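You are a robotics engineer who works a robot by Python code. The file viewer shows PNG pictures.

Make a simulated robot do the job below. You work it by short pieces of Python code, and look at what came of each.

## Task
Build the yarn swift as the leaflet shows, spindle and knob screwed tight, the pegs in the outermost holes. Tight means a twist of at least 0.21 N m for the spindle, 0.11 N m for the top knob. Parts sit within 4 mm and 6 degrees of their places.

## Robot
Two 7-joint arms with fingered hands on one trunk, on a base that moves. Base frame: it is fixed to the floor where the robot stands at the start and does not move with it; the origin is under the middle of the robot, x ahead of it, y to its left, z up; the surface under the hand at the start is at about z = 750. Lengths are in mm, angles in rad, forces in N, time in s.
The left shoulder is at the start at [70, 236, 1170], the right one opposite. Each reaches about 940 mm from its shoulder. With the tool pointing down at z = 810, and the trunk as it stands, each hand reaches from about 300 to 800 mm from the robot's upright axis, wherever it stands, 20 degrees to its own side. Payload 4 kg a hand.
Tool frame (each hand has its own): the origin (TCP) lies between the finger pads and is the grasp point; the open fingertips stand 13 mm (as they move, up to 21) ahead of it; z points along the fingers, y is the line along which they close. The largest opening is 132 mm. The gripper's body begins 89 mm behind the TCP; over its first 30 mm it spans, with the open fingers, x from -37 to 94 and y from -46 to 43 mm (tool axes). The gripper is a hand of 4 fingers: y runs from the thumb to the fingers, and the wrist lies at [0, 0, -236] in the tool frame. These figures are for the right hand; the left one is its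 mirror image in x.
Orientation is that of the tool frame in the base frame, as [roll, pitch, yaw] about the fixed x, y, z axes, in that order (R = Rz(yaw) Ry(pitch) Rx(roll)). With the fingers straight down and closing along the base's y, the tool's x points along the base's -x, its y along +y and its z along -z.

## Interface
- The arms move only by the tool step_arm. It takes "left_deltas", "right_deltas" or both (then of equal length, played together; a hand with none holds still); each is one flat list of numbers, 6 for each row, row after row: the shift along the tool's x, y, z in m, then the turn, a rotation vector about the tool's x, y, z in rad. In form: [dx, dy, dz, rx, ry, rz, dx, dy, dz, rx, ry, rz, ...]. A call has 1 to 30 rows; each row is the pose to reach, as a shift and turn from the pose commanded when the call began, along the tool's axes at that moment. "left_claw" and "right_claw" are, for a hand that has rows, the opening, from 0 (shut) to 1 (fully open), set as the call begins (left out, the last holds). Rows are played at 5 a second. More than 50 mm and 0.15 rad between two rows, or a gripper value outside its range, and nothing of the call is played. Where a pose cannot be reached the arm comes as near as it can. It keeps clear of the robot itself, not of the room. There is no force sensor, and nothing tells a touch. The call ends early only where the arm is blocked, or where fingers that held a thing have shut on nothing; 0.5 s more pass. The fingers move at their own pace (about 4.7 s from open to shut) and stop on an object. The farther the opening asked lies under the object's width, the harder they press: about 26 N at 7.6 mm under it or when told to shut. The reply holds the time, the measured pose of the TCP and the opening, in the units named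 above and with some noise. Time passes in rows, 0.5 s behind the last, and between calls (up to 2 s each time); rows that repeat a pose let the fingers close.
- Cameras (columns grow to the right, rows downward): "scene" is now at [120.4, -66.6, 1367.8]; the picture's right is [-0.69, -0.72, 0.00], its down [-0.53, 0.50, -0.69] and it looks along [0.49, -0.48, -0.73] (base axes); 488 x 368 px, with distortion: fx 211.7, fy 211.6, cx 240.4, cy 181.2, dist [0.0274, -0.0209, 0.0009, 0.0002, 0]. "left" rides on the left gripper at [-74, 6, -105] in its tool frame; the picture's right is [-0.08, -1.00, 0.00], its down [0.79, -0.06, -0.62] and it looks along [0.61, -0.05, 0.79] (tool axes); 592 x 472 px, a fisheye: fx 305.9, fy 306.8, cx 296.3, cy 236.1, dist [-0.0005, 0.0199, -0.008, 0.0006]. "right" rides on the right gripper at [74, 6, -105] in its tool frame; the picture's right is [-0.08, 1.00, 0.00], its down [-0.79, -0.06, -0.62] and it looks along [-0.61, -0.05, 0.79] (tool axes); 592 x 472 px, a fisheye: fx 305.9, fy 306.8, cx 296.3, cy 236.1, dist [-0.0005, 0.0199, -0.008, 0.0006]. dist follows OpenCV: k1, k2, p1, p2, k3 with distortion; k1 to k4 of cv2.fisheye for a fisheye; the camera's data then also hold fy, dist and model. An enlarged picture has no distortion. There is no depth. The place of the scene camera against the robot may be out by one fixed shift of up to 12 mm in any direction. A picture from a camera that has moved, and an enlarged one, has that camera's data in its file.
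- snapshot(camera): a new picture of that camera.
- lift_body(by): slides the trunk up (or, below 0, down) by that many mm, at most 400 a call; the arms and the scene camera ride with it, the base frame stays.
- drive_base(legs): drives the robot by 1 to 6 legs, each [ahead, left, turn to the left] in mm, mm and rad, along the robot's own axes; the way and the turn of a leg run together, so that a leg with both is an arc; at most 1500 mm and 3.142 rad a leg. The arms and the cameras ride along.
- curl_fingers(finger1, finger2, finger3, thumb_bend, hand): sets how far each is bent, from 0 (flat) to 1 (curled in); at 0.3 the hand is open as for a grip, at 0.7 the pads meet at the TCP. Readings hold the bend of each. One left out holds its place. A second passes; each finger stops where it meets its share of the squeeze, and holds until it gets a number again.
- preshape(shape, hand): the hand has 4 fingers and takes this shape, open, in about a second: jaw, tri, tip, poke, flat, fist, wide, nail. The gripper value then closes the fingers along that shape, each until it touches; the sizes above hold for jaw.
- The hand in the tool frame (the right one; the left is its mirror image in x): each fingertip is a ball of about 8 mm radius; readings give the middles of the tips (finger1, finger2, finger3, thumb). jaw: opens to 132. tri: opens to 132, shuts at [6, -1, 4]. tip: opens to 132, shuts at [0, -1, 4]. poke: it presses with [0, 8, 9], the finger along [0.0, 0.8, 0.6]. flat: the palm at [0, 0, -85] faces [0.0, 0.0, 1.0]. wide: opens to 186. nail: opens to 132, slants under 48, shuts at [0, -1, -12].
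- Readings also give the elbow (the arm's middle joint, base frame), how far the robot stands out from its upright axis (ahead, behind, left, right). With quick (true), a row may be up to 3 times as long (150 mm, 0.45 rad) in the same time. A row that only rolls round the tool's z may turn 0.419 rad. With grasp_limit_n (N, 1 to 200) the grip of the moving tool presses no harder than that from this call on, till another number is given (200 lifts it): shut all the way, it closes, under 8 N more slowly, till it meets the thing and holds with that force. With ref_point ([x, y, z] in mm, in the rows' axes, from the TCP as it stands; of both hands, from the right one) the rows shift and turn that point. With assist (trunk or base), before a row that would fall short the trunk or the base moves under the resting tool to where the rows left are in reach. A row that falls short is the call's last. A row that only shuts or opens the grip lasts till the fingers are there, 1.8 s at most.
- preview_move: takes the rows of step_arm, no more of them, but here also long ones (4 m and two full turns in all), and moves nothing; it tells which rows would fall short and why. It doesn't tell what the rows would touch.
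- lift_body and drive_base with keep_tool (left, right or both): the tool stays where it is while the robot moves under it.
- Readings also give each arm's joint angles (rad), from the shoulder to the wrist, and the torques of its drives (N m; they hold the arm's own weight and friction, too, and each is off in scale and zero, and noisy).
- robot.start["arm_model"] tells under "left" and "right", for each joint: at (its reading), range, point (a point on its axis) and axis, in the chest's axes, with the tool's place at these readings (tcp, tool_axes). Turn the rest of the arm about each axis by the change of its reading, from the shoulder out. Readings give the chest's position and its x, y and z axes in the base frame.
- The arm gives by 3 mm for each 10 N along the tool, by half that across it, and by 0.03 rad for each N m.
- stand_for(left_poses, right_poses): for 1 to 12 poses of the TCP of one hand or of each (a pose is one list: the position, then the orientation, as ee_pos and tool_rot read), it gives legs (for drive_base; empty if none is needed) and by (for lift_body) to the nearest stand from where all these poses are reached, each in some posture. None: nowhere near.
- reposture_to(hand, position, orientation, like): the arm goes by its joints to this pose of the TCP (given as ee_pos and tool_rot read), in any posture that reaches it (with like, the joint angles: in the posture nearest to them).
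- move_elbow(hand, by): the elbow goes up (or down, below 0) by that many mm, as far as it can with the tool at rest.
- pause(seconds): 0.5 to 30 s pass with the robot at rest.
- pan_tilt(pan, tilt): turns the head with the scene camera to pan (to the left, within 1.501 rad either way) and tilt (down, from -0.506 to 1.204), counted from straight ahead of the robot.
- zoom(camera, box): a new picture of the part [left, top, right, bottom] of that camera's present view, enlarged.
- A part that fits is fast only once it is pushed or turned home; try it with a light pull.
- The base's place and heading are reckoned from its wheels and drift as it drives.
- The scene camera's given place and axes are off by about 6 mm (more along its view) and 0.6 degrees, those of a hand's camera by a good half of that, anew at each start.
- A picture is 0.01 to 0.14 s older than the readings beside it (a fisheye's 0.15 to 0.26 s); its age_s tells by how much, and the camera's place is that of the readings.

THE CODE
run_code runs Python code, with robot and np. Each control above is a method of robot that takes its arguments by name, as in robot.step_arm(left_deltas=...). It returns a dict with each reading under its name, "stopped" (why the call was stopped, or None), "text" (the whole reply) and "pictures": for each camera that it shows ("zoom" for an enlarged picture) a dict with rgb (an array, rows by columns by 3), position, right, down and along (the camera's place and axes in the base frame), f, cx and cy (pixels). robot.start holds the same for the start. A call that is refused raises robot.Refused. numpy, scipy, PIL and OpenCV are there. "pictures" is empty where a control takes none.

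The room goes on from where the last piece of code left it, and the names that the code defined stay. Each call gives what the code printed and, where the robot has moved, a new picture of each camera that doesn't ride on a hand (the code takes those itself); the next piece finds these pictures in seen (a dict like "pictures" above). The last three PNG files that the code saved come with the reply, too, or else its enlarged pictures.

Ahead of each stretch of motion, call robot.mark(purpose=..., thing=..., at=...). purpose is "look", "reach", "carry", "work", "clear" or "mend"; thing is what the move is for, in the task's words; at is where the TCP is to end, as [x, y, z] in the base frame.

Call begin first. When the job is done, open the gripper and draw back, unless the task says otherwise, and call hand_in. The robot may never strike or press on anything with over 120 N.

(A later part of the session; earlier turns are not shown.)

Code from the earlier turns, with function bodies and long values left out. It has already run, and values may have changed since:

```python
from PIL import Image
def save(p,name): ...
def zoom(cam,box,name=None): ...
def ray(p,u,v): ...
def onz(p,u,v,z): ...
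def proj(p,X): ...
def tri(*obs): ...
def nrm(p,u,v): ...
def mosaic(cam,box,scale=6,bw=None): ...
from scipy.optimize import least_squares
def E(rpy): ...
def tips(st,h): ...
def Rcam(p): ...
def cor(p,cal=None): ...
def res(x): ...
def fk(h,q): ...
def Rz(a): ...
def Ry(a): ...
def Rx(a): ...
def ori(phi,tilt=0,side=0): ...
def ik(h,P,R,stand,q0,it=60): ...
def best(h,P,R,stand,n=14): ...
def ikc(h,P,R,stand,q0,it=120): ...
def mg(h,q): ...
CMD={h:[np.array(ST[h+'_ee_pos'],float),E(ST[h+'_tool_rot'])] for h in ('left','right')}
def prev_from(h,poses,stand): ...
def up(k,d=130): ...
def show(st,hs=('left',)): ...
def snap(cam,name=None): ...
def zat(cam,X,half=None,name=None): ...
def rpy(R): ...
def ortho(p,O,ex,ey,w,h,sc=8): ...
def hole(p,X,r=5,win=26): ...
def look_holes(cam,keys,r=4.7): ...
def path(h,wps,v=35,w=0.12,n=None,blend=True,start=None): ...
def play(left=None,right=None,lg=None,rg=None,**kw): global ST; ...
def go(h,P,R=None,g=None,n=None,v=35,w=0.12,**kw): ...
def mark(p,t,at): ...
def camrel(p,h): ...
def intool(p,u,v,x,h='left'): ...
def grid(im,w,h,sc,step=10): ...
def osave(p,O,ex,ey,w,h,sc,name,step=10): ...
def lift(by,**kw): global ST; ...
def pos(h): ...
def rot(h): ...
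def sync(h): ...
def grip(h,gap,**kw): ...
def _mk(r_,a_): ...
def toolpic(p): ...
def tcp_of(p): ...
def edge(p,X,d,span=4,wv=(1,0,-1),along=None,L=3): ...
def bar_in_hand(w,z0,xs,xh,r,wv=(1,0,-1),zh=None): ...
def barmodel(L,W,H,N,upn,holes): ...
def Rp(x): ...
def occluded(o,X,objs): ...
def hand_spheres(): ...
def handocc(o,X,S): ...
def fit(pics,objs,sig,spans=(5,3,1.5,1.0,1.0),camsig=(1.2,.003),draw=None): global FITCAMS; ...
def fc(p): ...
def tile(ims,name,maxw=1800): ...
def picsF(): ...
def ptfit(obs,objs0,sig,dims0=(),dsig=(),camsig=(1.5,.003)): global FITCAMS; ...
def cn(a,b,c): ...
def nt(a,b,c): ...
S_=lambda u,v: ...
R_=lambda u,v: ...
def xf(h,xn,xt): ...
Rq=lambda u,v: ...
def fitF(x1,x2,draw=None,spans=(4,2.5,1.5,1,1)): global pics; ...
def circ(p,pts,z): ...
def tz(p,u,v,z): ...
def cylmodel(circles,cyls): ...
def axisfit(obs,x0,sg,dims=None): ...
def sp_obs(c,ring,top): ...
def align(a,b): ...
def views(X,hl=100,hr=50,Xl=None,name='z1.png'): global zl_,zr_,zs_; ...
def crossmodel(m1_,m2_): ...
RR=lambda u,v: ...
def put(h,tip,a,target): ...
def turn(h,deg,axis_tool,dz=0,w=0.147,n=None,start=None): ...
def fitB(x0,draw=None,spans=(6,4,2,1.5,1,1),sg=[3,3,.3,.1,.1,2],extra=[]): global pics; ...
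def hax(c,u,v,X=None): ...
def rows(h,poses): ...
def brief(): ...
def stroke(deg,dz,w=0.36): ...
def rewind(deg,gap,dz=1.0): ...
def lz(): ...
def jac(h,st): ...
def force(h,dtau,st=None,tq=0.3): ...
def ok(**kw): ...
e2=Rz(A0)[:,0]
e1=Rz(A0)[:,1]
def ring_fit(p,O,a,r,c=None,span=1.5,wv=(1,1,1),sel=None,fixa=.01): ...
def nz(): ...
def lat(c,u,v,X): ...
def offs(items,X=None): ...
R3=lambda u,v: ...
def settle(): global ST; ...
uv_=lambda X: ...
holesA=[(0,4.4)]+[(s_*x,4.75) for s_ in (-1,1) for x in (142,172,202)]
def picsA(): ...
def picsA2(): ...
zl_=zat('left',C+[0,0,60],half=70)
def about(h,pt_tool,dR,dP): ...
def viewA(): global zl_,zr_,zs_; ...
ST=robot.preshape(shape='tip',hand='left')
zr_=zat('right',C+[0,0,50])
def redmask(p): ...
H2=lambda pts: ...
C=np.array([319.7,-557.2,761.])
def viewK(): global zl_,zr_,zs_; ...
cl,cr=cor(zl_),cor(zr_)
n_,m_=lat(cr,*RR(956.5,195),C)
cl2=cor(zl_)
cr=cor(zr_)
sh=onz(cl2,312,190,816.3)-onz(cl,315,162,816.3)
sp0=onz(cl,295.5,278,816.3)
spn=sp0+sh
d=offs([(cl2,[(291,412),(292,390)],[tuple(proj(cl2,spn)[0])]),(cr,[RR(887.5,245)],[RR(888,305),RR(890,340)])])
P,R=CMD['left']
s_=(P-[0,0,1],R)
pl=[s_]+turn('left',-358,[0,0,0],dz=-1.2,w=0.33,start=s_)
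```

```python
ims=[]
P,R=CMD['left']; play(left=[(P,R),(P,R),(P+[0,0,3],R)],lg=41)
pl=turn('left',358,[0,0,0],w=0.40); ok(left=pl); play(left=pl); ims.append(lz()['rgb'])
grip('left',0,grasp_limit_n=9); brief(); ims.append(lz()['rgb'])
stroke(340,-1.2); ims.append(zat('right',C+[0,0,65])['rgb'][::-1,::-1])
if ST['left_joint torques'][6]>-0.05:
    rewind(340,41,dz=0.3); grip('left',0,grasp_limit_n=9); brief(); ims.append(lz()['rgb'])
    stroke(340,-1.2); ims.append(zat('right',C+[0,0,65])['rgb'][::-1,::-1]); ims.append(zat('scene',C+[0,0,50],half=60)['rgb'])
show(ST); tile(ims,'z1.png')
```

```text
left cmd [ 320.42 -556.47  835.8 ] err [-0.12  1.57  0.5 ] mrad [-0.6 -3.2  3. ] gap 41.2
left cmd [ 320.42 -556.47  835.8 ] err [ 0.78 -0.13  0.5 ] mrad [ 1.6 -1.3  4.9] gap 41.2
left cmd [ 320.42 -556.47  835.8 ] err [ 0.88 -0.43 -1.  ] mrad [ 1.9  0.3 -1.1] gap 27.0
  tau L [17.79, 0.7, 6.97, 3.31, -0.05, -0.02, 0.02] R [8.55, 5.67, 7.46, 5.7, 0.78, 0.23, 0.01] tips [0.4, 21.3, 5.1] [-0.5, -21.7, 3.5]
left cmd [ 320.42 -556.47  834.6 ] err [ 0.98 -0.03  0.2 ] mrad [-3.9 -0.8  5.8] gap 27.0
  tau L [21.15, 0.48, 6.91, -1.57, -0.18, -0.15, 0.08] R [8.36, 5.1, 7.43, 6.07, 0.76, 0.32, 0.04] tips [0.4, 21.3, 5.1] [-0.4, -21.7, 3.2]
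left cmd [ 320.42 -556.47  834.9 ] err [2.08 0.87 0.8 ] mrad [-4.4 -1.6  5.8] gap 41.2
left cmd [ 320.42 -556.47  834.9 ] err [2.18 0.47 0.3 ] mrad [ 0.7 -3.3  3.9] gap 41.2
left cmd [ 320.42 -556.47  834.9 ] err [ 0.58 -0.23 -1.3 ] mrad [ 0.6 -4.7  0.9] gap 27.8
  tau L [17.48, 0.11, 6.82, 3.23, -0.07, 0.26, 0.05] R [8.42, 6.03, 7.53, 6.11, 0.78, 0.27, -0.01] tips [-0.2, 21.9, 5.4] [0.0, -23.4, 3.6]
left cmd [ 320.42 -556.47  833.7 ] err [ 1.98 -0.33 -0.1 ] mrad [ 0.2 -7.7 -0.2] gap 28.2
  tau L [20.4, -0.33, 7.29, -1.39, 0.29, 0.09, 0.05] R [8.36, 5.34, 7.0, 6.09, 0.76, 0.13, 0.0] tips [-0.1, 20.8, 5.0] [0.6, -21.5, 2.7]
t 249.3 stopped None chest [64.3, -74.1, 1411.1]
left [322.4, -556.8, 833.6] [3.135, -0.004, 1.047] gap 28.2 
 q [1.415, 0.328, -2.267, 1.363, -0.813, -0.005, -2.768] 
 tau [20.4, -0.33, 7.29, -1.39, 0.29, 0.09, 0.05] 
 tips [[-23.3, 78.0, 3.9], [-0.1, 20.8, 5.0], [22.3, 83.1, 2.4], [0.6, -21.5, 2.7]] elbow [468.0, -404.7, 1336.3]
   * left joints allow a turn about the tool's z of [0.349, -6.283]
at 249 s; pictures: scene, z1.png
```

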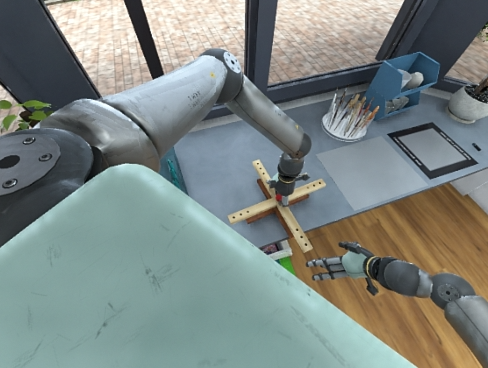

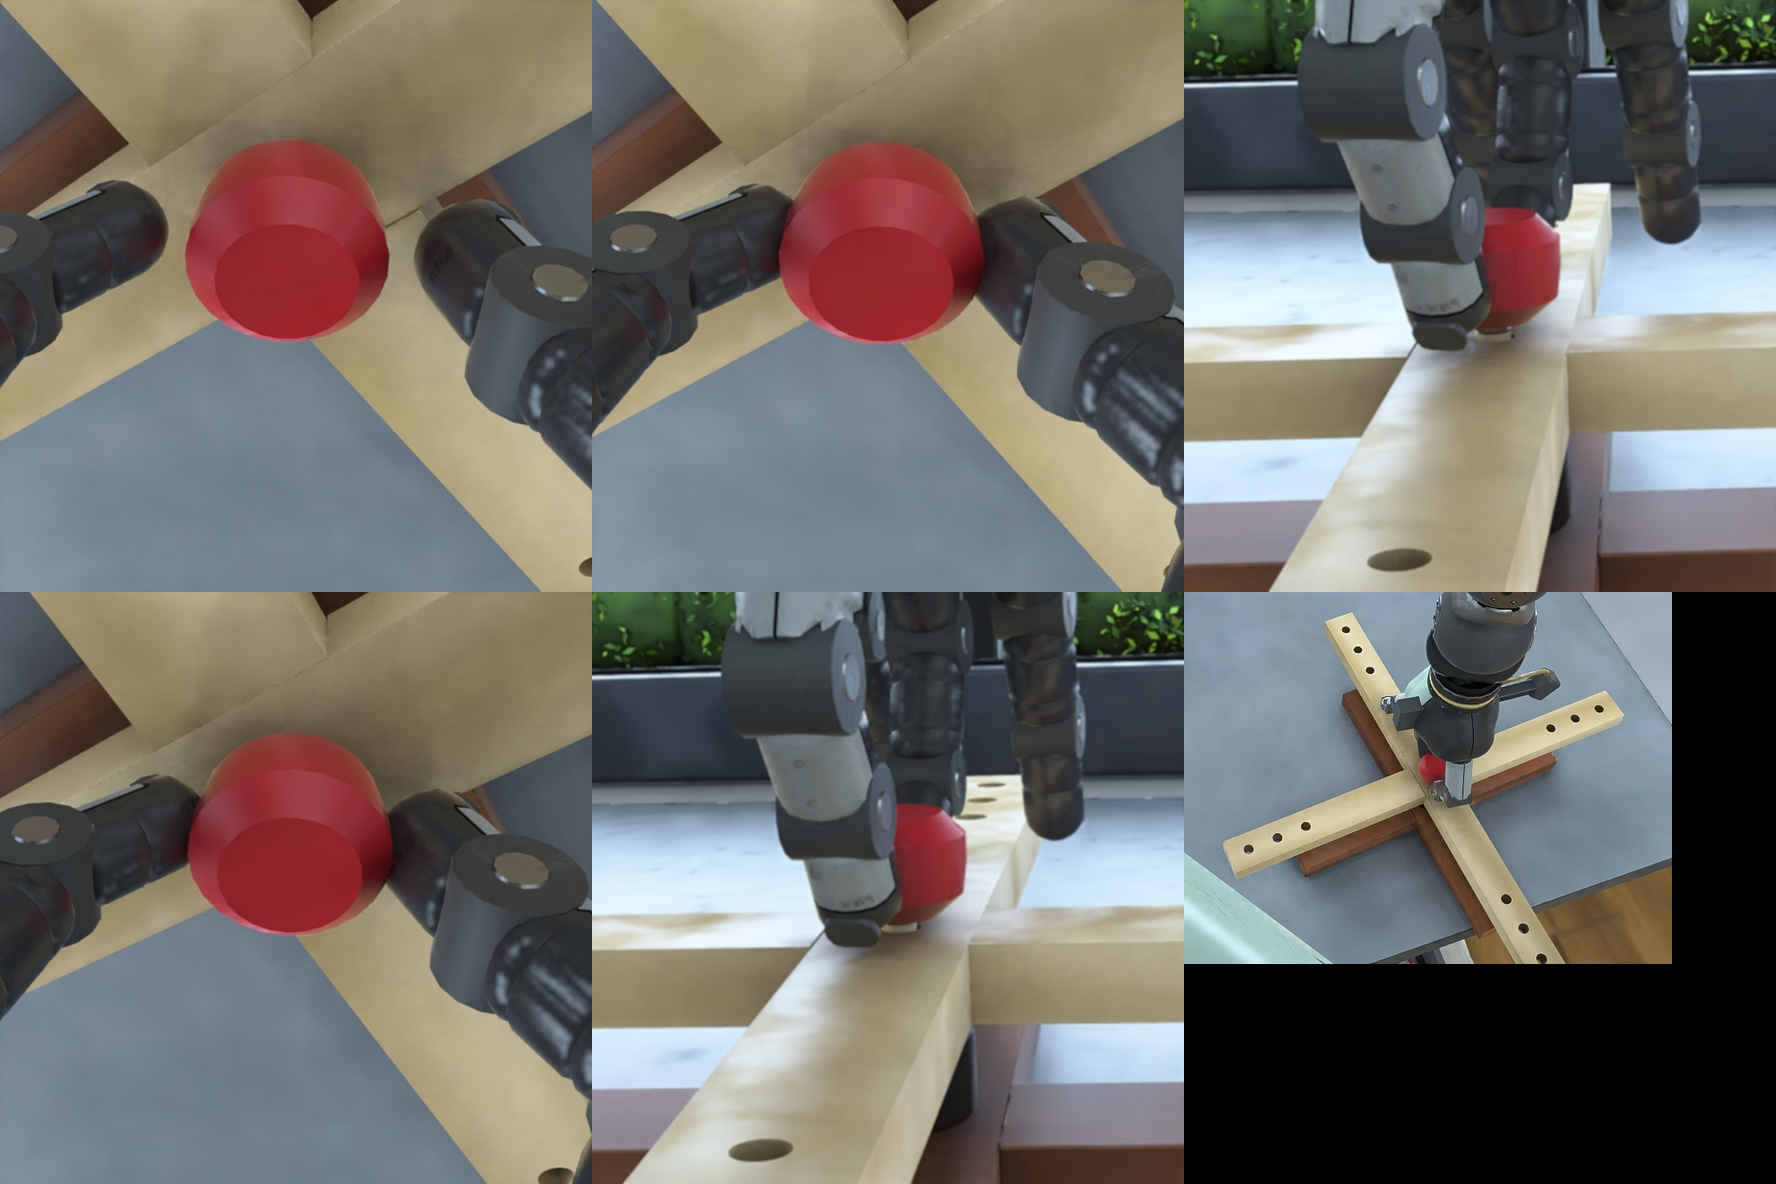

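```python
mA=crossmodel(barmodel(440,34,18,35,True,holesA[1:]),barmodel(440,34,18,35,False,holesA[1:]))
mB=crossmodel(barmodel(299.6,43.8,21.9,45,True,[]),barmodel(299.6,43.8,21.9,45,False,[]))
def picsS(): return [zat('scene',C+[0,0,40]+k*100*e) for k in (-1,1) for e in (e1,e2)]+[zat('right',C+[0,0,20],half=70),zat('right',C+[0,0,20],half=170)]
zz=zat('scene',C+[0,0,50],half=60); cz=cor(zz)
hs=[onz(cz,u-1184,v-592,816.3) for u,v in ((1346,629.5),(1599,709),(1248,849),(1541.5,959))]; print(hs)
ang=np.degrees(np.arctan2(*(hs[0]-hs[3])[1::-1])); cen=np.mean(hs,0); print(ang,cen)
fe=[onz(cz,u-1184,v-592,771.5) for u,v in ((1341,696),(1557,763),(1307,869))]; print([np.degrees(np.arctan2(*(f_-cen)[1::-1])) for f_ in fe])
b0=np.mean([np.degrees(np.arctan2(*(f_-cen)[1::-1]))-o for f_,o in zip(fe,(8.35,-98.35,98.35))])
xB,xA=fit(picsS(),[(mB,np.r_[cen[:2],749.6,0,0,b0]),(mA,np.r_[cen[:2],798.3,0,0,ang])],[[3,3,.3,.1,.1,2],[3,3,.5,.5,.5,2]],spans=(6,4,3,2,1.5,1,1),camsig=(1.5,.002)); print(xB,xA)
z_=zat('right',C+[0,0,60],half=22); Image.fromarray(z_['rgb'][::-1,::-1]).save('z1.png')
```

```text
[array([ 509.5 , -621.54,  816.3 ]), array([ 256.77, -747.86,  816.3 ]), array([ 383.38, -367.9 ,  816.3 ]), array([ 129.9 , -494.87,  816.3 ])]
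-18.45363474789715 [ 319.89 -558.04  816.3 ]
[np.float64(-7.671800080206323), np.float64(-116.71931788630388), np.float64(81.14663516678995)]
scene [ 0.44 -0.61 -0.41] [ 0.43 -0.43  1.96]
right [ 0.55 -1.6   0.17] [ 1.17  1.19 -1.38]
sd of last-first [0.11 0.09 0.12 0.07 0.06 0.03]
[ 320.45 -558.18  749.63   -0.05    0.02  -17.41] [ 320.59 -558.58  798.32   -0.05    0.13  -18.5 ]
at 249 s; pictures: z1.png
```

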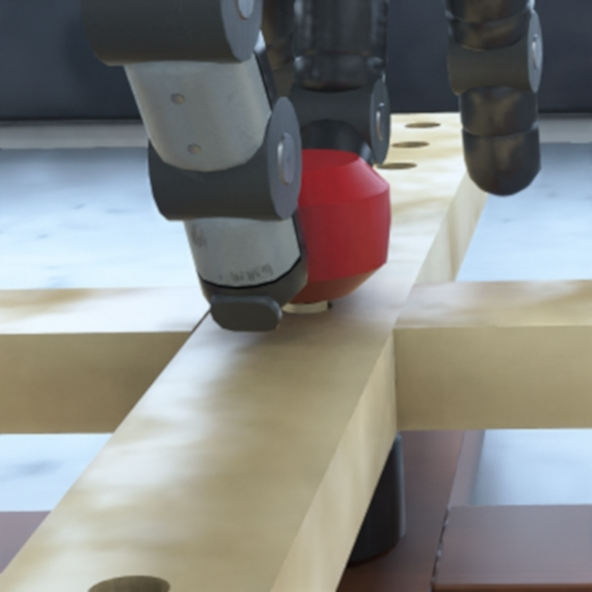

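```python
C=np.r_[xB[:2],761.]
def kz(): return zat('right',C+[0,0,60],half=30)['rgb'][::-1,::-1]
ims=[kz()]
rewind(340,41,dz=1.0); ims.append(lz()['rgb']); grip('left',0,grasp_limit_n=10); brief()
P,R=CMD['left']; s_=(P-[0,0,1.8],R)
pl=[s_]+turn('left',-300,[0,0,0],dz=-1.0,w=0.27,start=s_); ok(left=pl); play(left=pl); brief()
ims.append(kz()); tile(ims,'z1.png')
def fitS(db=0,da=0,draw=None):
    global xB,xA,C
    xB,xA=fit(picsS(),[(mB,xB+[0,0,0,0,0,db]),(mA,xA+[0,0,0,0,0,da])],[[3,3,.3,.1,.1,2],[3,3,.5,.5,.5,2]],spans=(9,6,4,3,2,1.5,1,1),camsig=(1.5,.002),draw=draw); print(xB,xA); C=np.r_[xB[:2],761.]
fitS(-.5,-.5)
```

```text
left cmd [ 320.42 -556.47  834.7 ] err [-1.22 -0.23  0.6 ] mrad [ 0.8 -4.6  3.8] gap 41.9
left cmd [ 320.42 -556.47  834.7 ] err [-1.12 -0.53  0.4 ] mrad [-2.2 -4.5  5.9] gap 41.9
left cmd [ 320.42 -556.47  834.7 ] err [ 1.08 -0.13 -1.5 ] mrad [-2.  -1.7 -0.1] gap 25.8
  tau L [18.5, 0.63, 7.44, 3.05, 0.09, -0.29, 0.03] R [8.32, 5.54, 7.15, 6.31, 0.8, 0.23, -0.02] tips [-0.5, 20.9, 5.1] [0.7, -21.9, 3.2]
left cmd [ 320.42 -556.47  831.9 ] err [0.98 0.67 0.4 ] mrad [ 0.8 -4.5 -1.3] gap 26.5
  tau L [20.92, -0.9, 7.23, -1.07, 0.43, -0.3, 0.02] R [8.06, 5.08, 7.18, 6.44, 0.78, 0.24, -0.03] tips [-0.5, 20.9, 5.1] [-0.6, -21.6, 2.9]
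scene [-0.15 -1.57 -5.22] [1.11 0.92 1.77]
right [-1.09 -1.18  0.63] [ 1.53  0.51 -1.69]
sd of last-first [0.11 0.09 0.12 0.07 0.06 0.03]
[ 322.56 -558.2   749.53   -0.07    0.01  -19.51] [ 322.87 -558.83  798.17   -0.09    0.11  -20.58]
at 261 s; pictures: scene, z1.png
```

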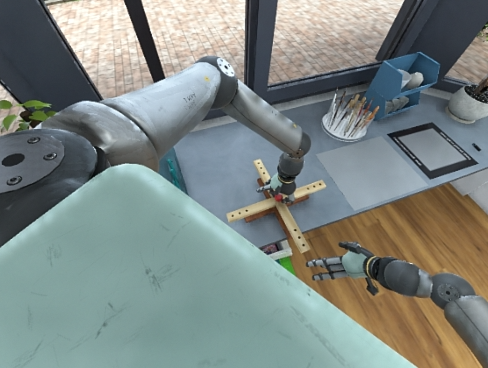

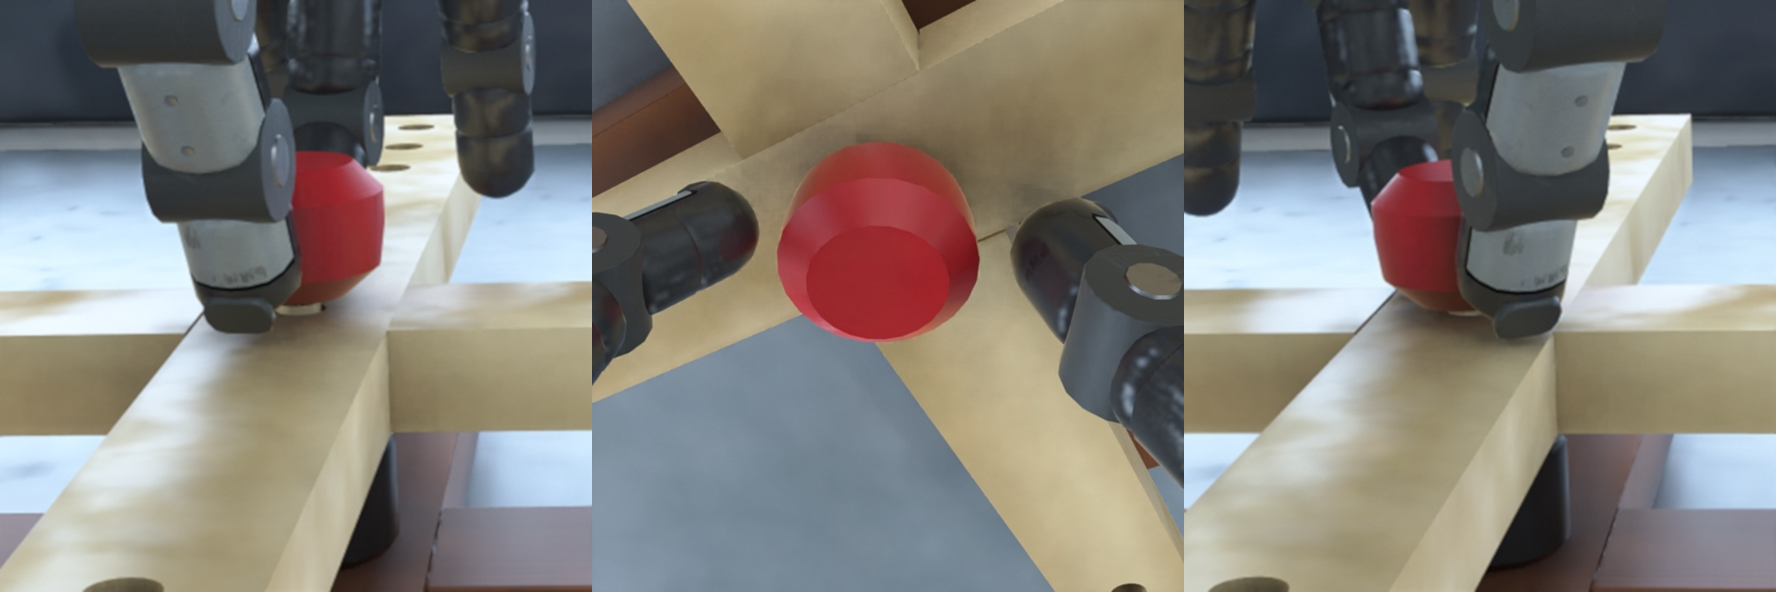

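```python
rewind(290,41,dz=2.0); ims=[lz()['rgb']]; grip('left',0,grasp_limit_n=12); brief()
P,R=CMD['left']; s_=(P-[0,0,2.2],R); tot=80
pl=[s_]+turn('left',-80,[0,0,0],dz=-.3,w=0.27,start=s_); ok(left=pl); play(left=pl); brief()
while ST['left_joint torques'][6]>-0.06 and tot<300:
    stroke(35,-0.1,w=0.3); tot+=35
print(tot); ims+=[lz()['rgb'],kz()]; tile(ims,'z1.png'); fitS(-1,-1)
```

```text
left cmd [ 320.42 -556.47  833.9 ] err [ 0.38 -0.33 -0.9 ] mrad [ 0.6 -3.5  1.7] gap 41.7
left cmd [ 320.42 -556.47  833.9 ] err [ 0.78 -0.73 -1.  ] mrad [-0.4 -2.5  2.4] gap 41.7
left cmd [ 320.42 -556.47  833.9 ] err [0.48 0.07 0.2 ] mrad [-2.1 -3.5  1.4] gap 26.6
  tau L [17.33, 1.78, 6.7, 2.84, -0.46, -0.1, 0.09] R [8.04, 5.23, 7.42, 6.1, 0.78, 0.15, -0.03] tips [0.9, 20.5, 4.9] [0.5, -22.3, 3.3]
left cmd [ 320.42 -556.47  831.4 ] err [0.58 1.27 0.7 ] mrad [ 3.5 -5.7 -2.3] gap 25.4
  tau L [19.36, -0.13, 7.63, 0.73, 0.83, -0.37, 0.03] R [9.05, 5.61, 7.51, 5.49, 0.7, 0.26, -0.05] tips [-0.1, 19.9, 4.7] [-0.6, -22.9, 2.7]
left cmd [ 320.42 -556.47  831.3 ] err [ 1.08 -0.93 -0.7 ] mrad [ 0.2 -2.6  0.5] gap 25.3
  tau L [18.88, 0.45, 8.11, 1.69, 0.1, -0.06, -0.01] R [8.24, 5.18, 7.32, 6.69, 0.8, 0.15, 0.09] tips [0.7, 19.5, 5.5] [-0.6, -22.9, 2.7]
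left cmd [ 320.42 -556.47  831.2 ] err [-0.12  0.37 -0.7 ] mrad [-1.7 -0.9  2.4] gap 25.6
  tau L [19.37, -0.21, 7.61, 0.28, -0.01, 0.02, 0.01] R [8.44, 4.96, 7.31, 6.28, 0.71, 0.31, -0.05] tips [0.7, 19.5, 5.5] [-0.1, -22.1, 3.7]
left cmd [ 320.42 -556.47  831.1 ] err [ 1.78 -0.63  0.6 ] mrad [-3.2  0.7  2.3] gap 25.6
  tau L [19.42, -0.59, 7.33, 0.37, 0.01, -0.03, -0.05] R [8.09, 5.13, 7.37, 6.39, 0.72, 0.29, -0.08] tips [0.7, 19.5, 5.5] [-0.1, -22.1, 3.7]
left cmd [ 320.42 -556.47  831.  ] err [ 1.78 -0.33  1.  ] mrad [ 0.4 -1.1  5.9] gap 25.1
  tau L [19.88, -0.42, 7.5, -0.56, 0.03, -0.05, 0.0] R [7.85, 4.84, 7.34, 5.7, 0.71, 0.34, -0.02] tips [-0.1, 19.7, 5.5] [-0.1, -22.1, 3.7]
left cmd [ 320.42 -556.47  830.9 ] err [ 1.88  0.37 -0.4 ] mrad [ 1.8 -7.5  3.8] gap 25.9
  tau L [19.76, 0.61, 6.77, -1.87, -0.12, -0.43, 0.01] R [8.74, 5.19, 7.02, 5.97, 0.79, 0.31, -0.04] tips [0.6, 19.0, 5.3] [-0.1, -22.1, 3.7]
left cmd [ 320.42 -556.47  830.8 ] err [ 1.58 -0.03 -0.4 ] mrad [-3.9 -6.4  5.7] gap 26.0
  tau L [19.42, -1.12, 6.63, -1.82, 0.25, -0.1, -0.1] R [8.27, 4.5, 7.71, 6.19, 0.76, 0.29, -0.04] tips [-0.9, 20.3, 5.0] [-0.1, -22.1, 3.7]
290
scene [-0.46  1.32  1.61] [-2.15 -0.15  2.94]
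right [-0.74 -2.98  1.24] [ 1.25  1.78 -1.03]
sd of last-first [0.21 0.18 0.2  0.13 0.1  0.08]
[ 320.   -560.18  749.82   -0.09    0.02  -17.91] [ 324.82 -556.4   797.96   -0.16    0.61  -20.98]
at 278 s; pictures: scene, z1.png
```

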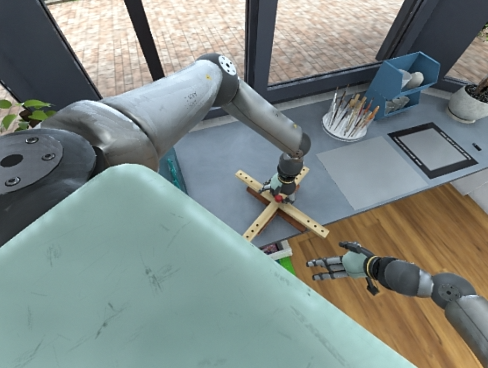

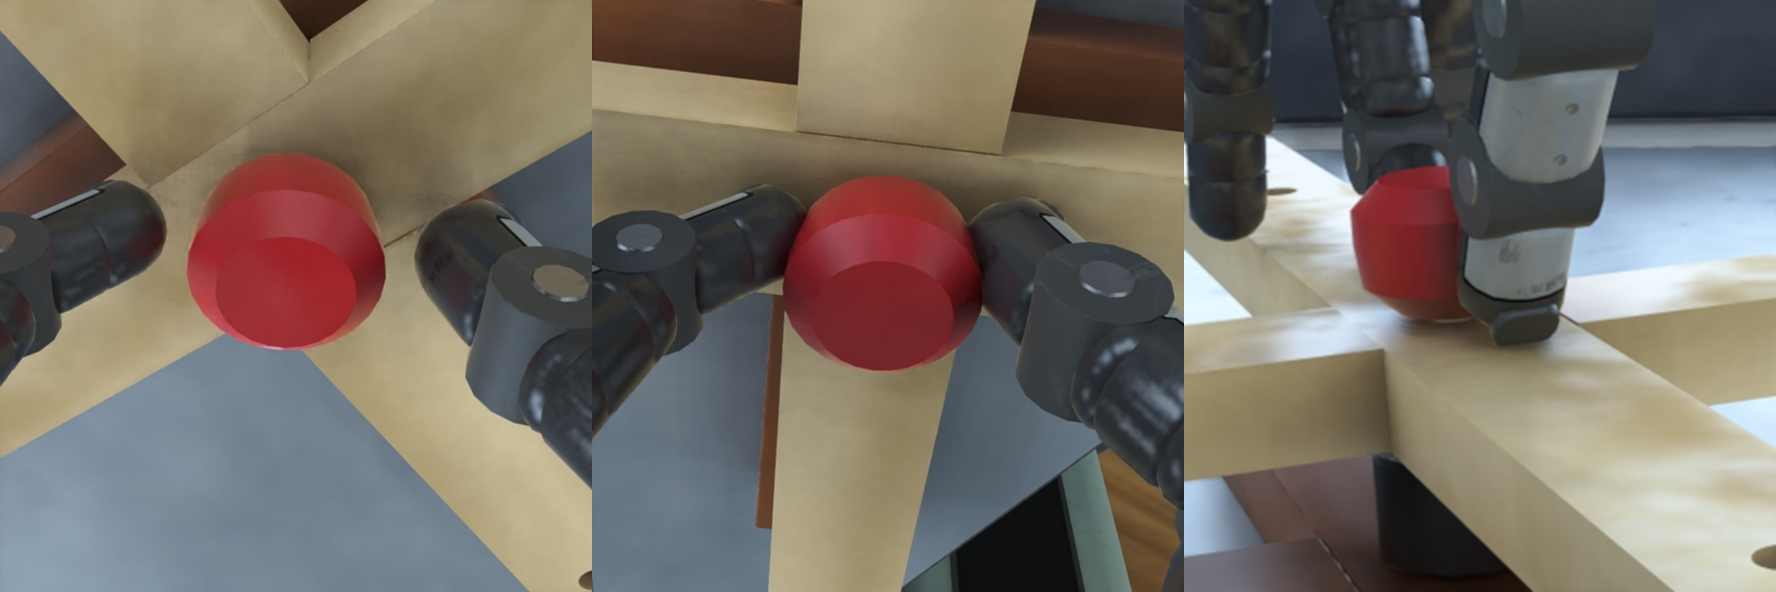

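```python
xB=np.r_[322,-558,749.6,0,0,11.]; xA=np.r_[322,-558,798.3,0,0,10.]; C=np.r_[xB[:2],761.]
cl=cor(lz()); a_=onz(cl,797-592,132,816.3); b_=onz(cl,1002-592,154,816.3); ang=np.degrees(np.arctan2(*(a_-b_)[1::-1])); print(ang); xA[5]=ang; xB[5]=ang+1
fitS(draw='f.png')
Image.open('f.png').resize((1000,int(1000*Image.open('f.png').size[1]/Image.open('f.png').size[0]))).save('f.png')
```

```text
7.851914592619241
scene [-0.68 -1.16  0.64] [1.29 2.07 2.89]
right [-1.82 -0.95  0.15] [ 1.09  3.18 -0.89]
sd of last-first [0.13 0.1  0.12 0.07 0.06 0.04]
[ 320.44 -553.77  749.59   -0.02   -0.06    6.78] [ 320.08 -553.95  798.43   -0.05    0.14    7.78]
at 278 s; pictures: none, as the robot has not moved
```

```python
A0=xB[5]; e2=Rz(A0)[:,0]; e1=Rz(A0)[:,1]; Rr=ori(A0,20); sync('right')
Ph=np.r_[(C-132*e2)[:2],769]
pr=path('right',[(Ph-25*e2+[0,0,85],Rr),(Ph,Rr)],v=22,w=0.09); ok(right=pr)
mark('reach','base of the swift',Ph)
play(right=pr+[pr[-1]],rg=58); show(ST,('right','left'))
zr_=snap('right'); zs_=zat('scene',Ph+[0,0,30]); tile([zr_['rgb'][::-1,::-1],zs_['rgb']],'z1.png')
```

```text
right cmd [ 189.36 -569.36  769.  ] err [-0.26 -0.04  0.2 ] mrad [-3.  -3.3 -1. ] gap 57.4
t 280.7 stopped None chest [65.1, -75.3, 1410.3]
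right [189.1, -569.4, 769.2] [-3.138, 0.352, -3.023] gap 57.4 
 q [0.796, 0.197, -1.354, 0.988, -0.899, -0.333, -1.044] 
 tau [12.16, -1.95, 5.96, 5.11, 0.39, 0.03, -0.02] 
 tips [[23.6, 101.6, -11.0], [0.1, 37.0, 5.6], [-23.2, 100.2, -9.6], [0.3, -38.3, 3.8]] elbow [-135.2, -446.3, 1169.5]
left [321.8, -556.5, 830.4] [3.137, 0.004, 1.751] gap 25.4 
 q [1.382, 0.351, -2.201, 1.36, -0.855, -0.042, -2.1] 
 tau [18.96, -1.38, 6.74, -1.2, 0.41, 0.05, -0.13] 
 tips [[-23.5, 81.7, 3.0], [-0.9, 20.3, 5.0], [22.9, 78.2, 3.9], [-0.1, -22.1, 3.7]] elbow [469.5, -403.4, 1324.8]
   * right joints allow a turn about the tool's z of [3.665, -2.793]
at 281 s; pictures: scene, z1.png
```

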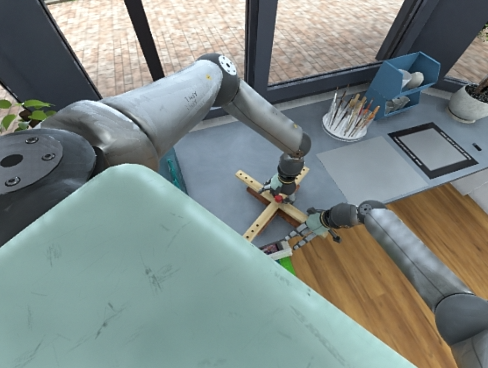

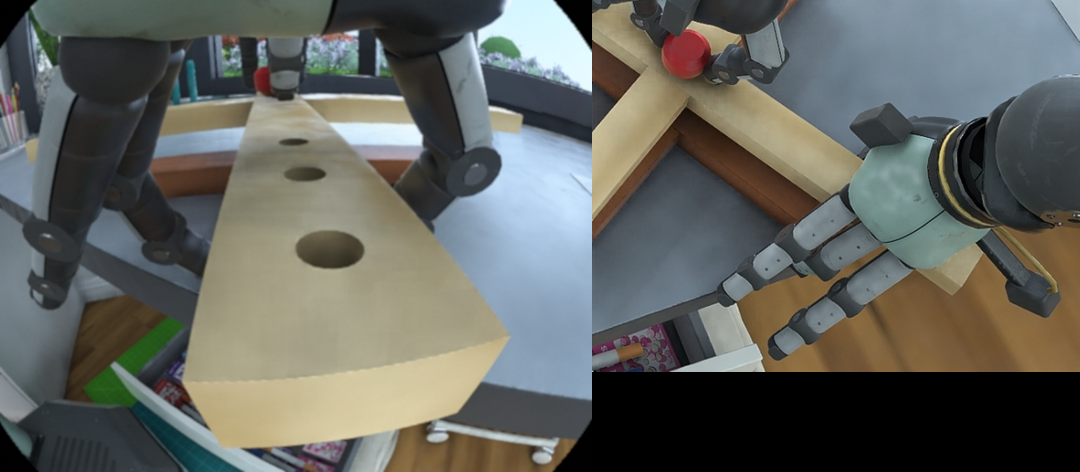

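```python
grip('right',0,grasp_limit_n=15); show(ST,('right',)); brief()
mark('work','top knob',CMD['left'][0])
ims=[lz()['rgb']]; tot=0
for dg,dz in ((12,1.0),(8,0),(8,0),(8,0)):
    pl=turn('left',-dg,[0,0,0],dz=dz,n=3); ok(left=pl); play(left=pl); brief(); tot+=dg
    if ST['left_joint torques'][6]<-0.17: break
settle(); brief(); print(tot)
ims+=[lz()['rgb'],snap('right')['rgb'][::-1,::-1]]; tile(ims,'z1.png')
```

```text
right cmd [ 189.36 -569.36  769.  ] err [-0.46  0.46 -0.2 ] mrad [-3.  -3.3 -1. ] gap 38.5
t 282.4 stopped None chest [65.1, -75.3, 1410.3]
right [188.9, -568.9, 768.8] [-3.138, 0.352, -3.023] gap 38.5 
 q [0.796, 0.197, -1.354, 0.99, -0.897, -0.333, -1.044] 
 tau [13.18, -2.09, 6.55, 4.49, 0.52, 0.09, -0.02] 
 tips [[22.9, 92.3, -4.3], [-0.1, 29.2, 5.1], [-23.2, 90.4, -3.2], [-0.6, -26.7, 2.7]] elbow [-136.8, -445.0, 1170.4]
   * right joints allow a turn about the tool's z of [3.665, -2.793]
  tau L [18.86, -1.01, 6.79, -0.97, 0.4, 0.06, -0.07] R [13.18, -2.09, 6.55, 4.49, 0.52, 0.09, -0.02] tips [-0.9, 20.3, 5.0] [-0.1, -22.1, 3.7]
left cmd [ 320.42 -556.47  831.8 ] err [ 1.88 -0.93 -0.1 ] mrad [ 2.9 -3.7  2.1] gap 25.0
  tau L [20.65, 0.15, 6.64, -0.44, -0.45, 0.22, -0.07] R [13.39, -1.65, 7.06, 5.63, 0.78, -0.09, 0.13] tips [-0.2, 19.0, 4.4] [-0.1, -22.1, 3.7]
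left cmd [ 320.42 -556.47  831.8 ] err [-1.62 -0.43 -1.8 ] mrad [-2.6 -3.2  2.7] gap 24.0
  tau L [20.29, 0.4, 5.67, -1.3, -0.98, 0.19, -0.06] R [13.75, -0.24, 6.7, 4.19, 0.73, -0.31, 0.13] tips [-0.2, 17.5, 4.7] [0.2, -21.5, 2.9]
left cmd [ 320.42 -556.47  831.8 ] err [-1.92 -0.93 -1.6 ] mrad [-5.2  3.4  5.4] gap 23.7
  tau L [20.19, 1.63, 4.88, -0.94, -1.46, 0.18, -0.06] R [13.84, 0.79, 6.73, 3.59, 0.66, -0.53, 0.2] tips [0.2, 17.3, 4.0] [0.2, -21.5, 2.9]
left cmd [ 320.42 -556.47  831.8 ] err [-2.12 -1.53 -0.8 ] mrad [-2.9  3.2  4. ] gap 22.0
  tau L [20.69, 2.1, 4.21, -1.88, -2.0, -0.21, 0.01] R [13.9, 1.61, 6.61, 2.06, 0.35, -0.87, 0.13] tips [-0.5, 14.3, 4.0] [-0.4, -18.6, 2.0]
settled [ 317.8 -558.2  831.3] [-0.5 -0.2  0.3]
  tau L [20.1, 2.84, 3.77, -2.19, -2.15, -0.23, -0.01] R [13.29, 2.09, 6.16, 2.7, 0.14, -0.89, 0.21] tips [-0.5, 14.3, 4.0] [0.2, -18.0, 2.1]
36
at 287 s; pictures: scene, z1.png
```

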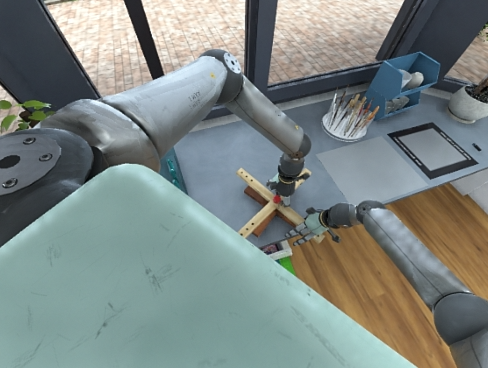

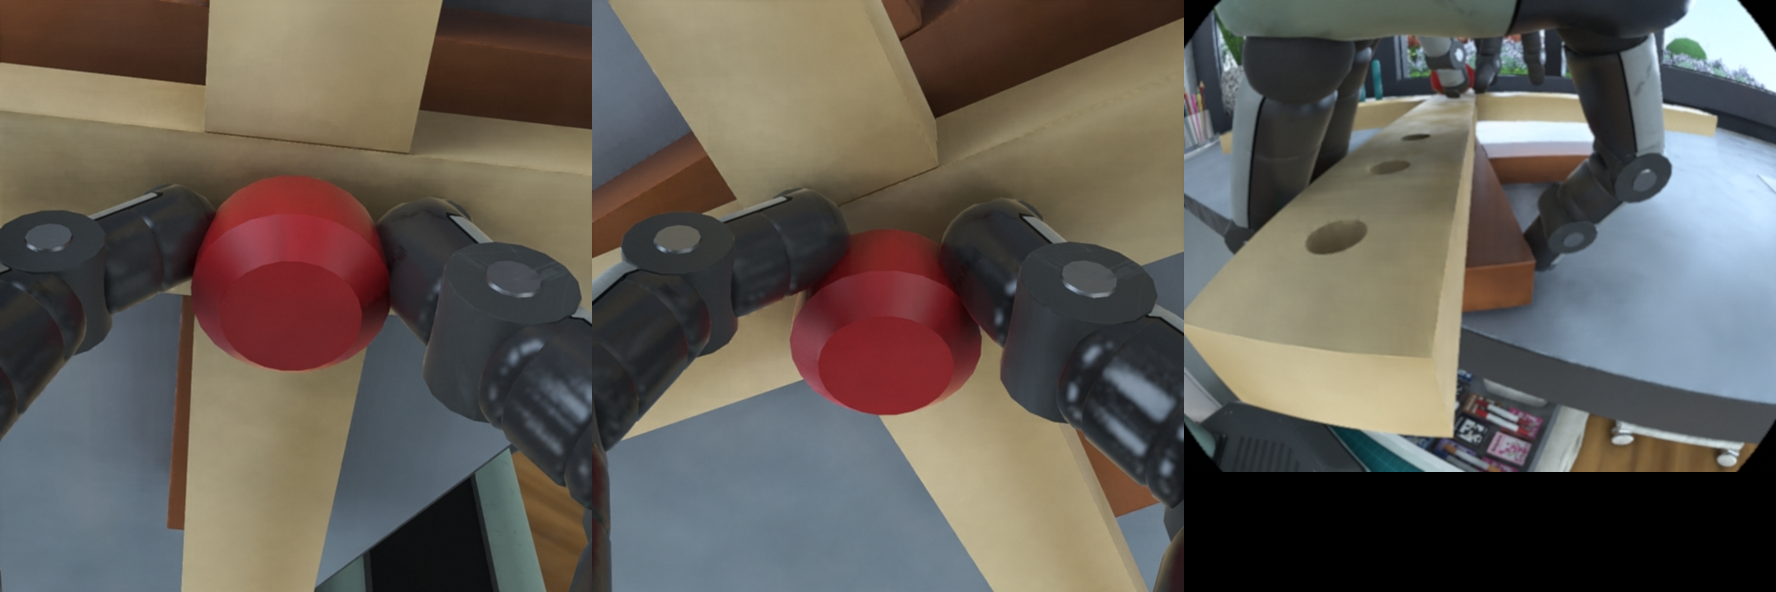

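```python
mark('mend','top knob',CMD['left'][0]+[0,0,2])
rewind(115,50,dz=2.0); settle(); show(ST,('left','right'))
zk=lz(); Image.fromarray(zk['rgb']).resize((1184,1184),Image.BICUBIC).save('z1.png')
tile([snap('right')['rgb'][::-1,::-1],zat('right',C+[0,0,65])['rgb'][::-1,::-1]],'z2.png')
```

```text
left cmd [ 320.42 -556.47  833.8 ] err [ 1.48  0.87 -0.9 ] mrad [-0.6  1.   4. ] gap 50.1
left cmd [ 320.42 -556.47  833.8 ] err [ 1.58  0.87 -0.4 ] mrad [-1.7 -4.   3.9] gap 50.4
settled [ 321.8 -555.4  834.1] [-0.2  0.2  0.7]
t 291.1 stopped None chest [65.7, -76.6, 1409.4]
left [321.8, -555.4, 834.1] [-3.139, 0.002, 3.125] gap 50.4 
 q [1.162, 0.445, -1.778, 1.302, -1.1, -0.253, -0.944] 
 tau [19.59, 0.08, 7.28, 0.37, 0.02, -0.12, 0.02] 
 tips [[-23.2, 103.0, -12.5], [-0.7, 32.7, 4.4], [22.7, 98.6, -8.4], [0.1, -34.7, 4.0]] elbow [496.2, -368.3, 1272.4]
right [189.9, -570.2, 768.3] [-3.14, 0.35, -3.021] gap 38.5 
 q [0.796, 0.194, -1.356, 0.979, -0.895, -0.328, -1.051] 
 tau [13.71, -2.02, 6.56, 5.1, 0.55, 0.0, 0.14] 
 tips [[22.9, 80.6, 3.8], [-0.1, 29.2, 5.1], [-23.5, 78.8, 4.2], [-0.6, -26.7, 2.7]] elbow [-133.5, -445.3, 1173.1]
at 291 s; pictures: scene, z1.png, z2.png
```

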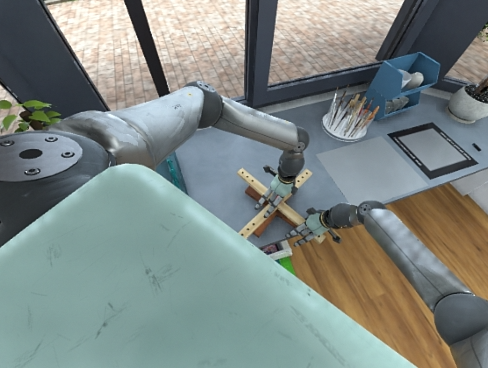

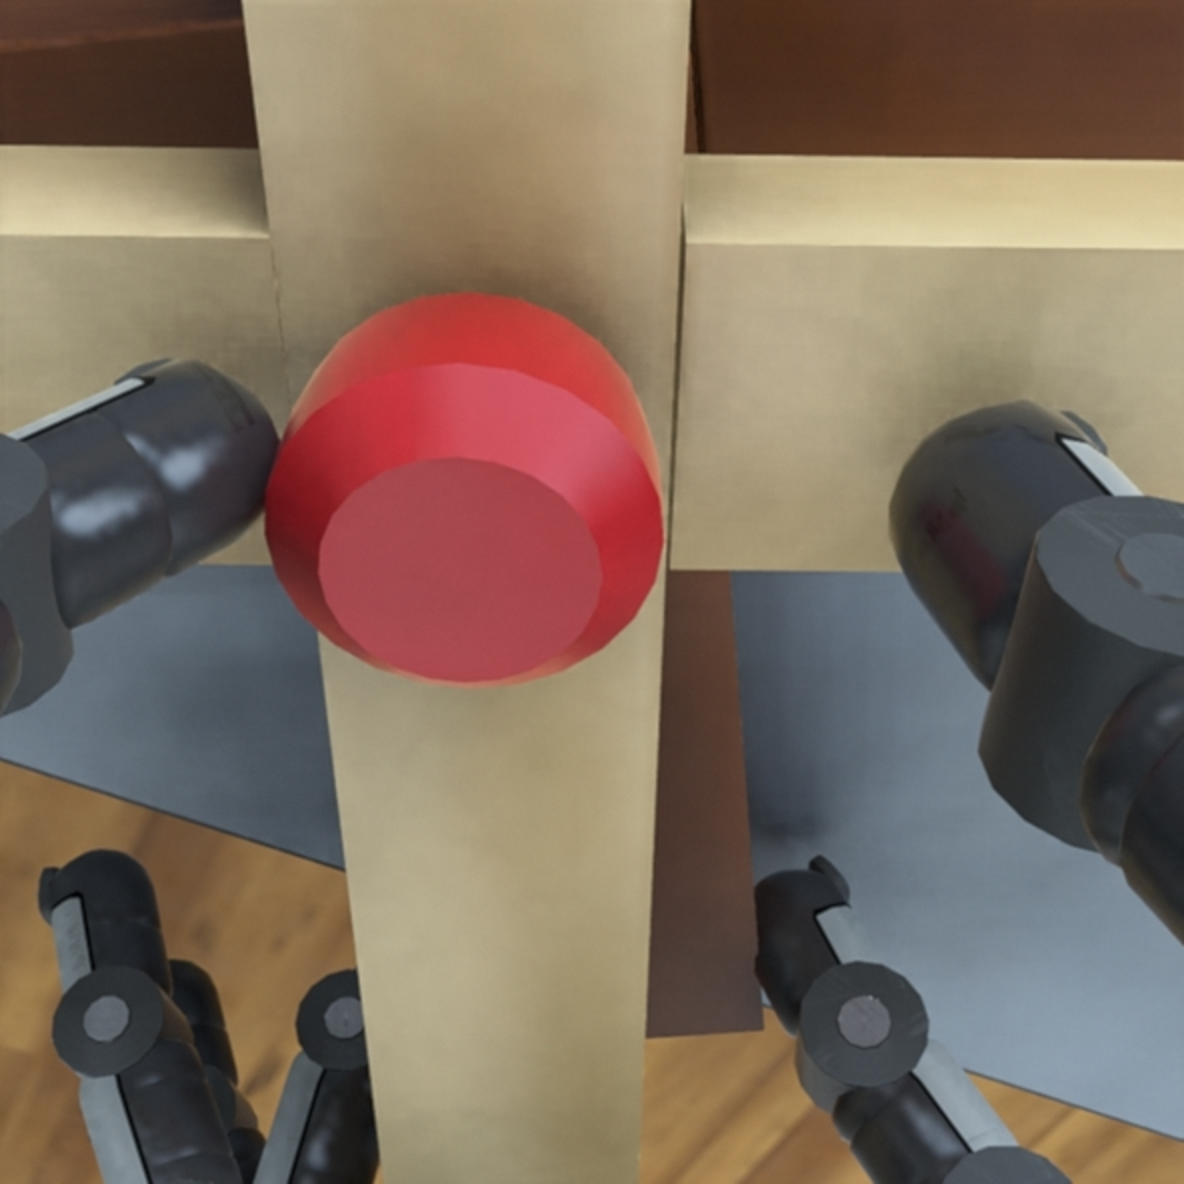

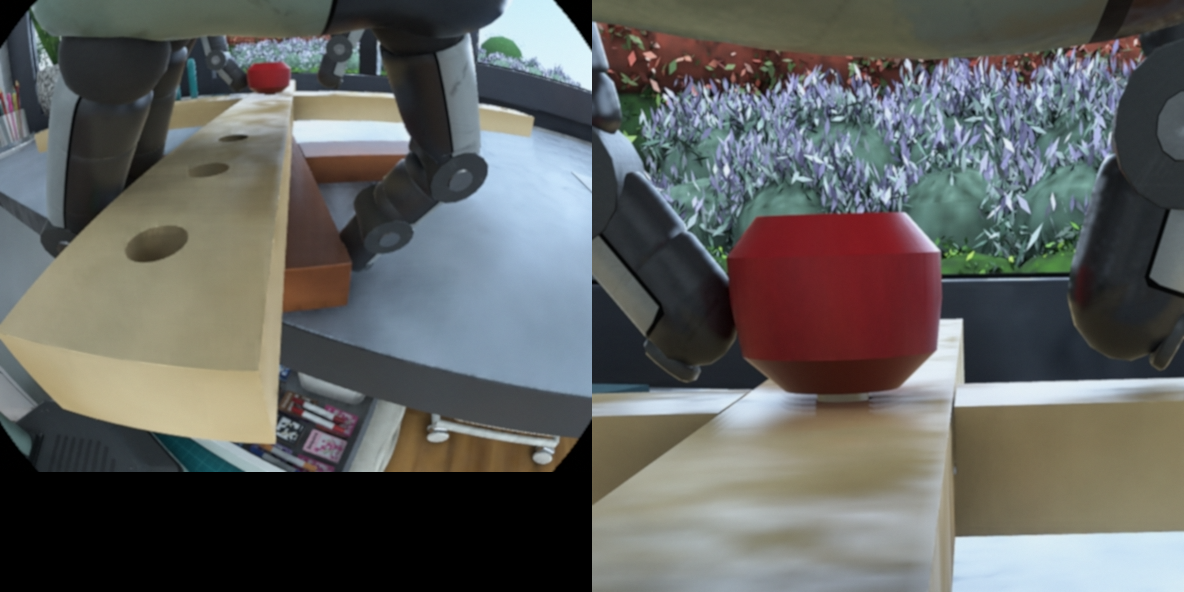

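```python
rk3=H2([(460,363),(560,385),(640,455),(664,535),(632,622),(560,672),(475,686),(380,668),(300,605),(265,515),(290,440),(365,380)])
ct=cor(toolpic(zk))
for z in (-2,0): print(z,circ(ct,rk3,z))
so=least_squares(lambda z:[circ(ct,rk3,z[0])[0][2]-16],[-1.],diff_step=.05); kx,ky,_=circ(ct,rk3,so.x[0])[0]; print(so.x,kx,ky)
P,R=CMD['left']; go('left',P+R@[kx,ky+0.3,-0.5],n=3,g=40); settle(); brief()
zk=lz(); Image.fromarray(zk['rgb']).resize((1184,1184),Image.BICUBIC).save('z1.png')
```

```text
-2 (array([ 1.22,  9.66, 15.81]), np.float64(0.09193406658382702))
0 (array([ 2.68,  9.74, 16.1 ]), np.float64(0.09363337196796373))
[-0.67] 2.195619783993608 9.714690750077994
left cmd [ 318.4  -546.42  834.3 ] err [ 0.6   0.52 -0.6 ] mrad [-0.7 -4.  -2.1] gap 38.3
settled [ 319.1 -546.   833.7] [ 0.1 -0.1  0. ]
  tau L [18.94, 0.56, 7.35, 0.22, -0.03, -0.15, 0.07] R [13.0, -1.69, 7.0, 5.0, 0.54, 0.17, 0.12] tips [0.6, 27.8, 5.1] [0.1, -29.1, 3.0]
at 293 s; pictures: scene, z1.png
```

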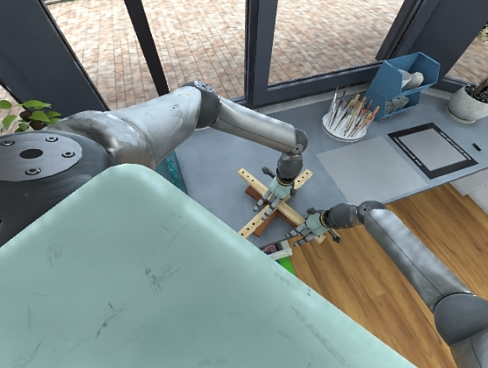

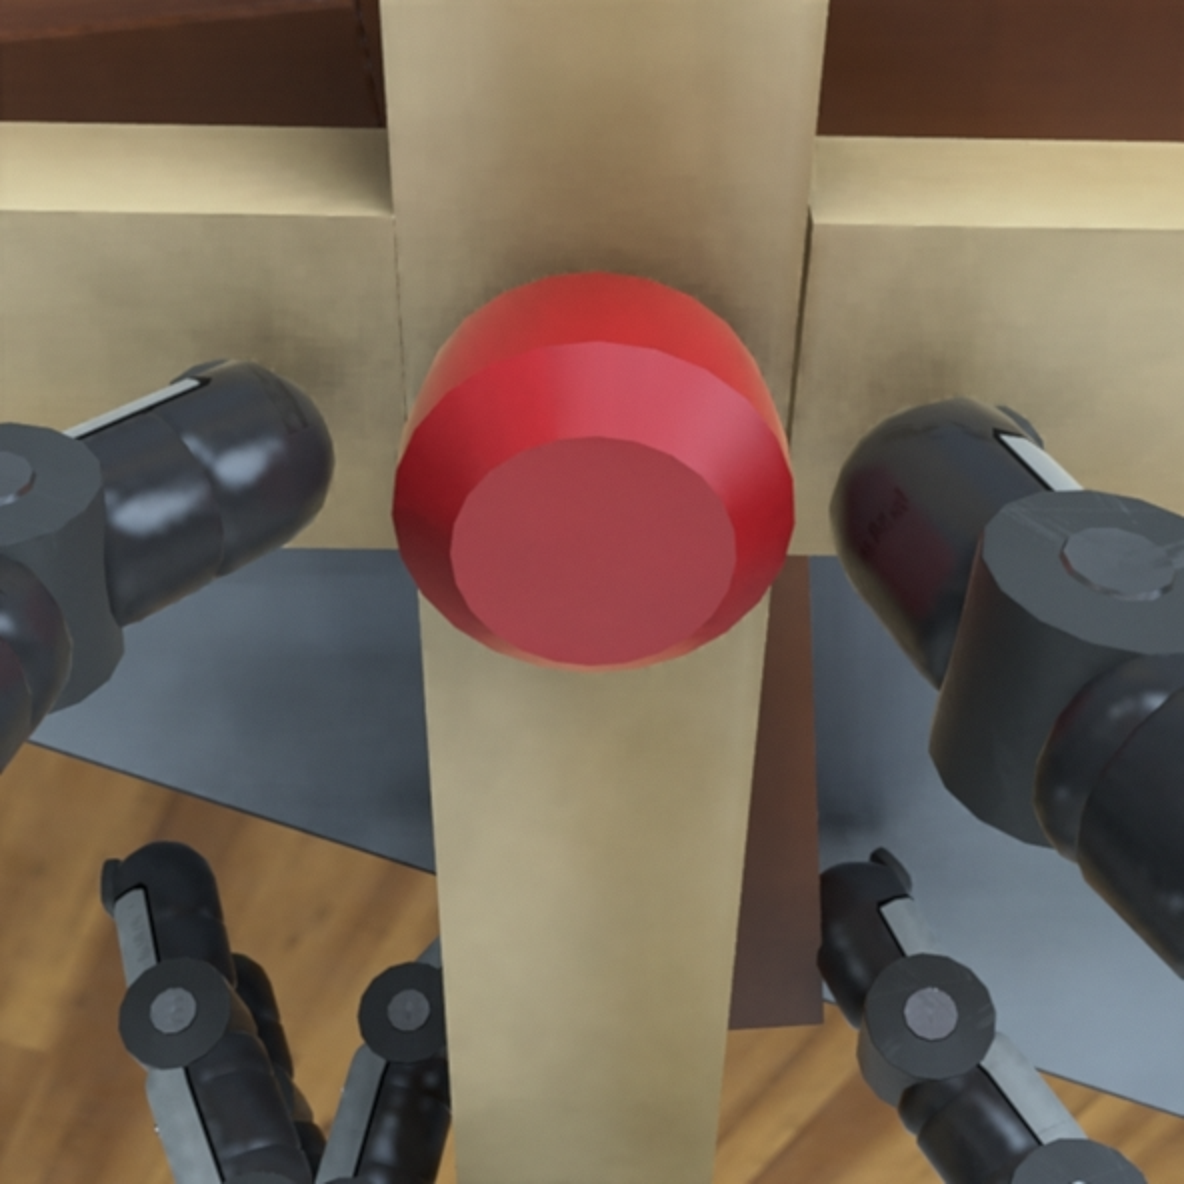

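```python
mark('work','top knob',CMD['left'][0])
P,R=CMD['left']; play(left=[(P,R)]*5,lg=0,grasp_limit_n=26); brief()
def kzl():
    z=zoom('left',[245,165,345,265]); z['cam']='left'; return z
ims=[kzl()['rgb']]; tot=0
for dg in (6,5,5,5):
    pl=turn('left',-dg,[0,-.5,0],n=2); ok(left=pl); play(left=pl); brief(); tot+=dg
    if ST['left_joint torques'][6]<-0.16 or abs(ST['left_joint torques'][4])>1.0: break
settle(); brief(); print(tot)
ims+=[kzl()['rgb'],zat('right',C+[0,8,65])['rgb'][::-1,::-1]]; tile(ims,'z1.png')
```

```text
left cmd [ 318.4  -546.42  834.3 ] err [ 0.5  -0.08 -0.7 ] mrad [-3.6 -2.9 -0.1] gap 28.6
  tau L [19.63, 1.22, 7.42, 0.32, -0.87, -0.12, 0.0] R [13.46, -1.25, 6.98, 4.89, 0.73, -0.1, 0.09] tips [-0.1, 19.8, 4.3] [-0.7, -22.4, 1.8]
left cmd [ 318.45 -546.42  834.3 ] err [ 1.85 -1.18 -1.8 ] mrad [-6.4  1.8  8.6] gap 28.5
  tau L [20.16, 1.08, 7.29, 0.89, -0.72, -0.08, -0.2] R [13.41, -1.41, 6.97, 5.13, 0.96, -0.09, 0.13] tips [-0.1, 19.8, 4.3] [-0.7, -22.4, 1.8]
settled [ 320.4 -547.3  832.5] [0.1 0.3 0. ]
  tau L [19.01, 1.21, 7.42, 0.86, -0.88, -0.03, -0.16] R [13.58, -1.72, 7.0, 4.39, 0.87, -0.01, 0.02] tips [-0.1, 19.8, 4.3] [-0.7, -22.4, 1.8]
6
at 296 s; pictures: scene, z1.png
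```

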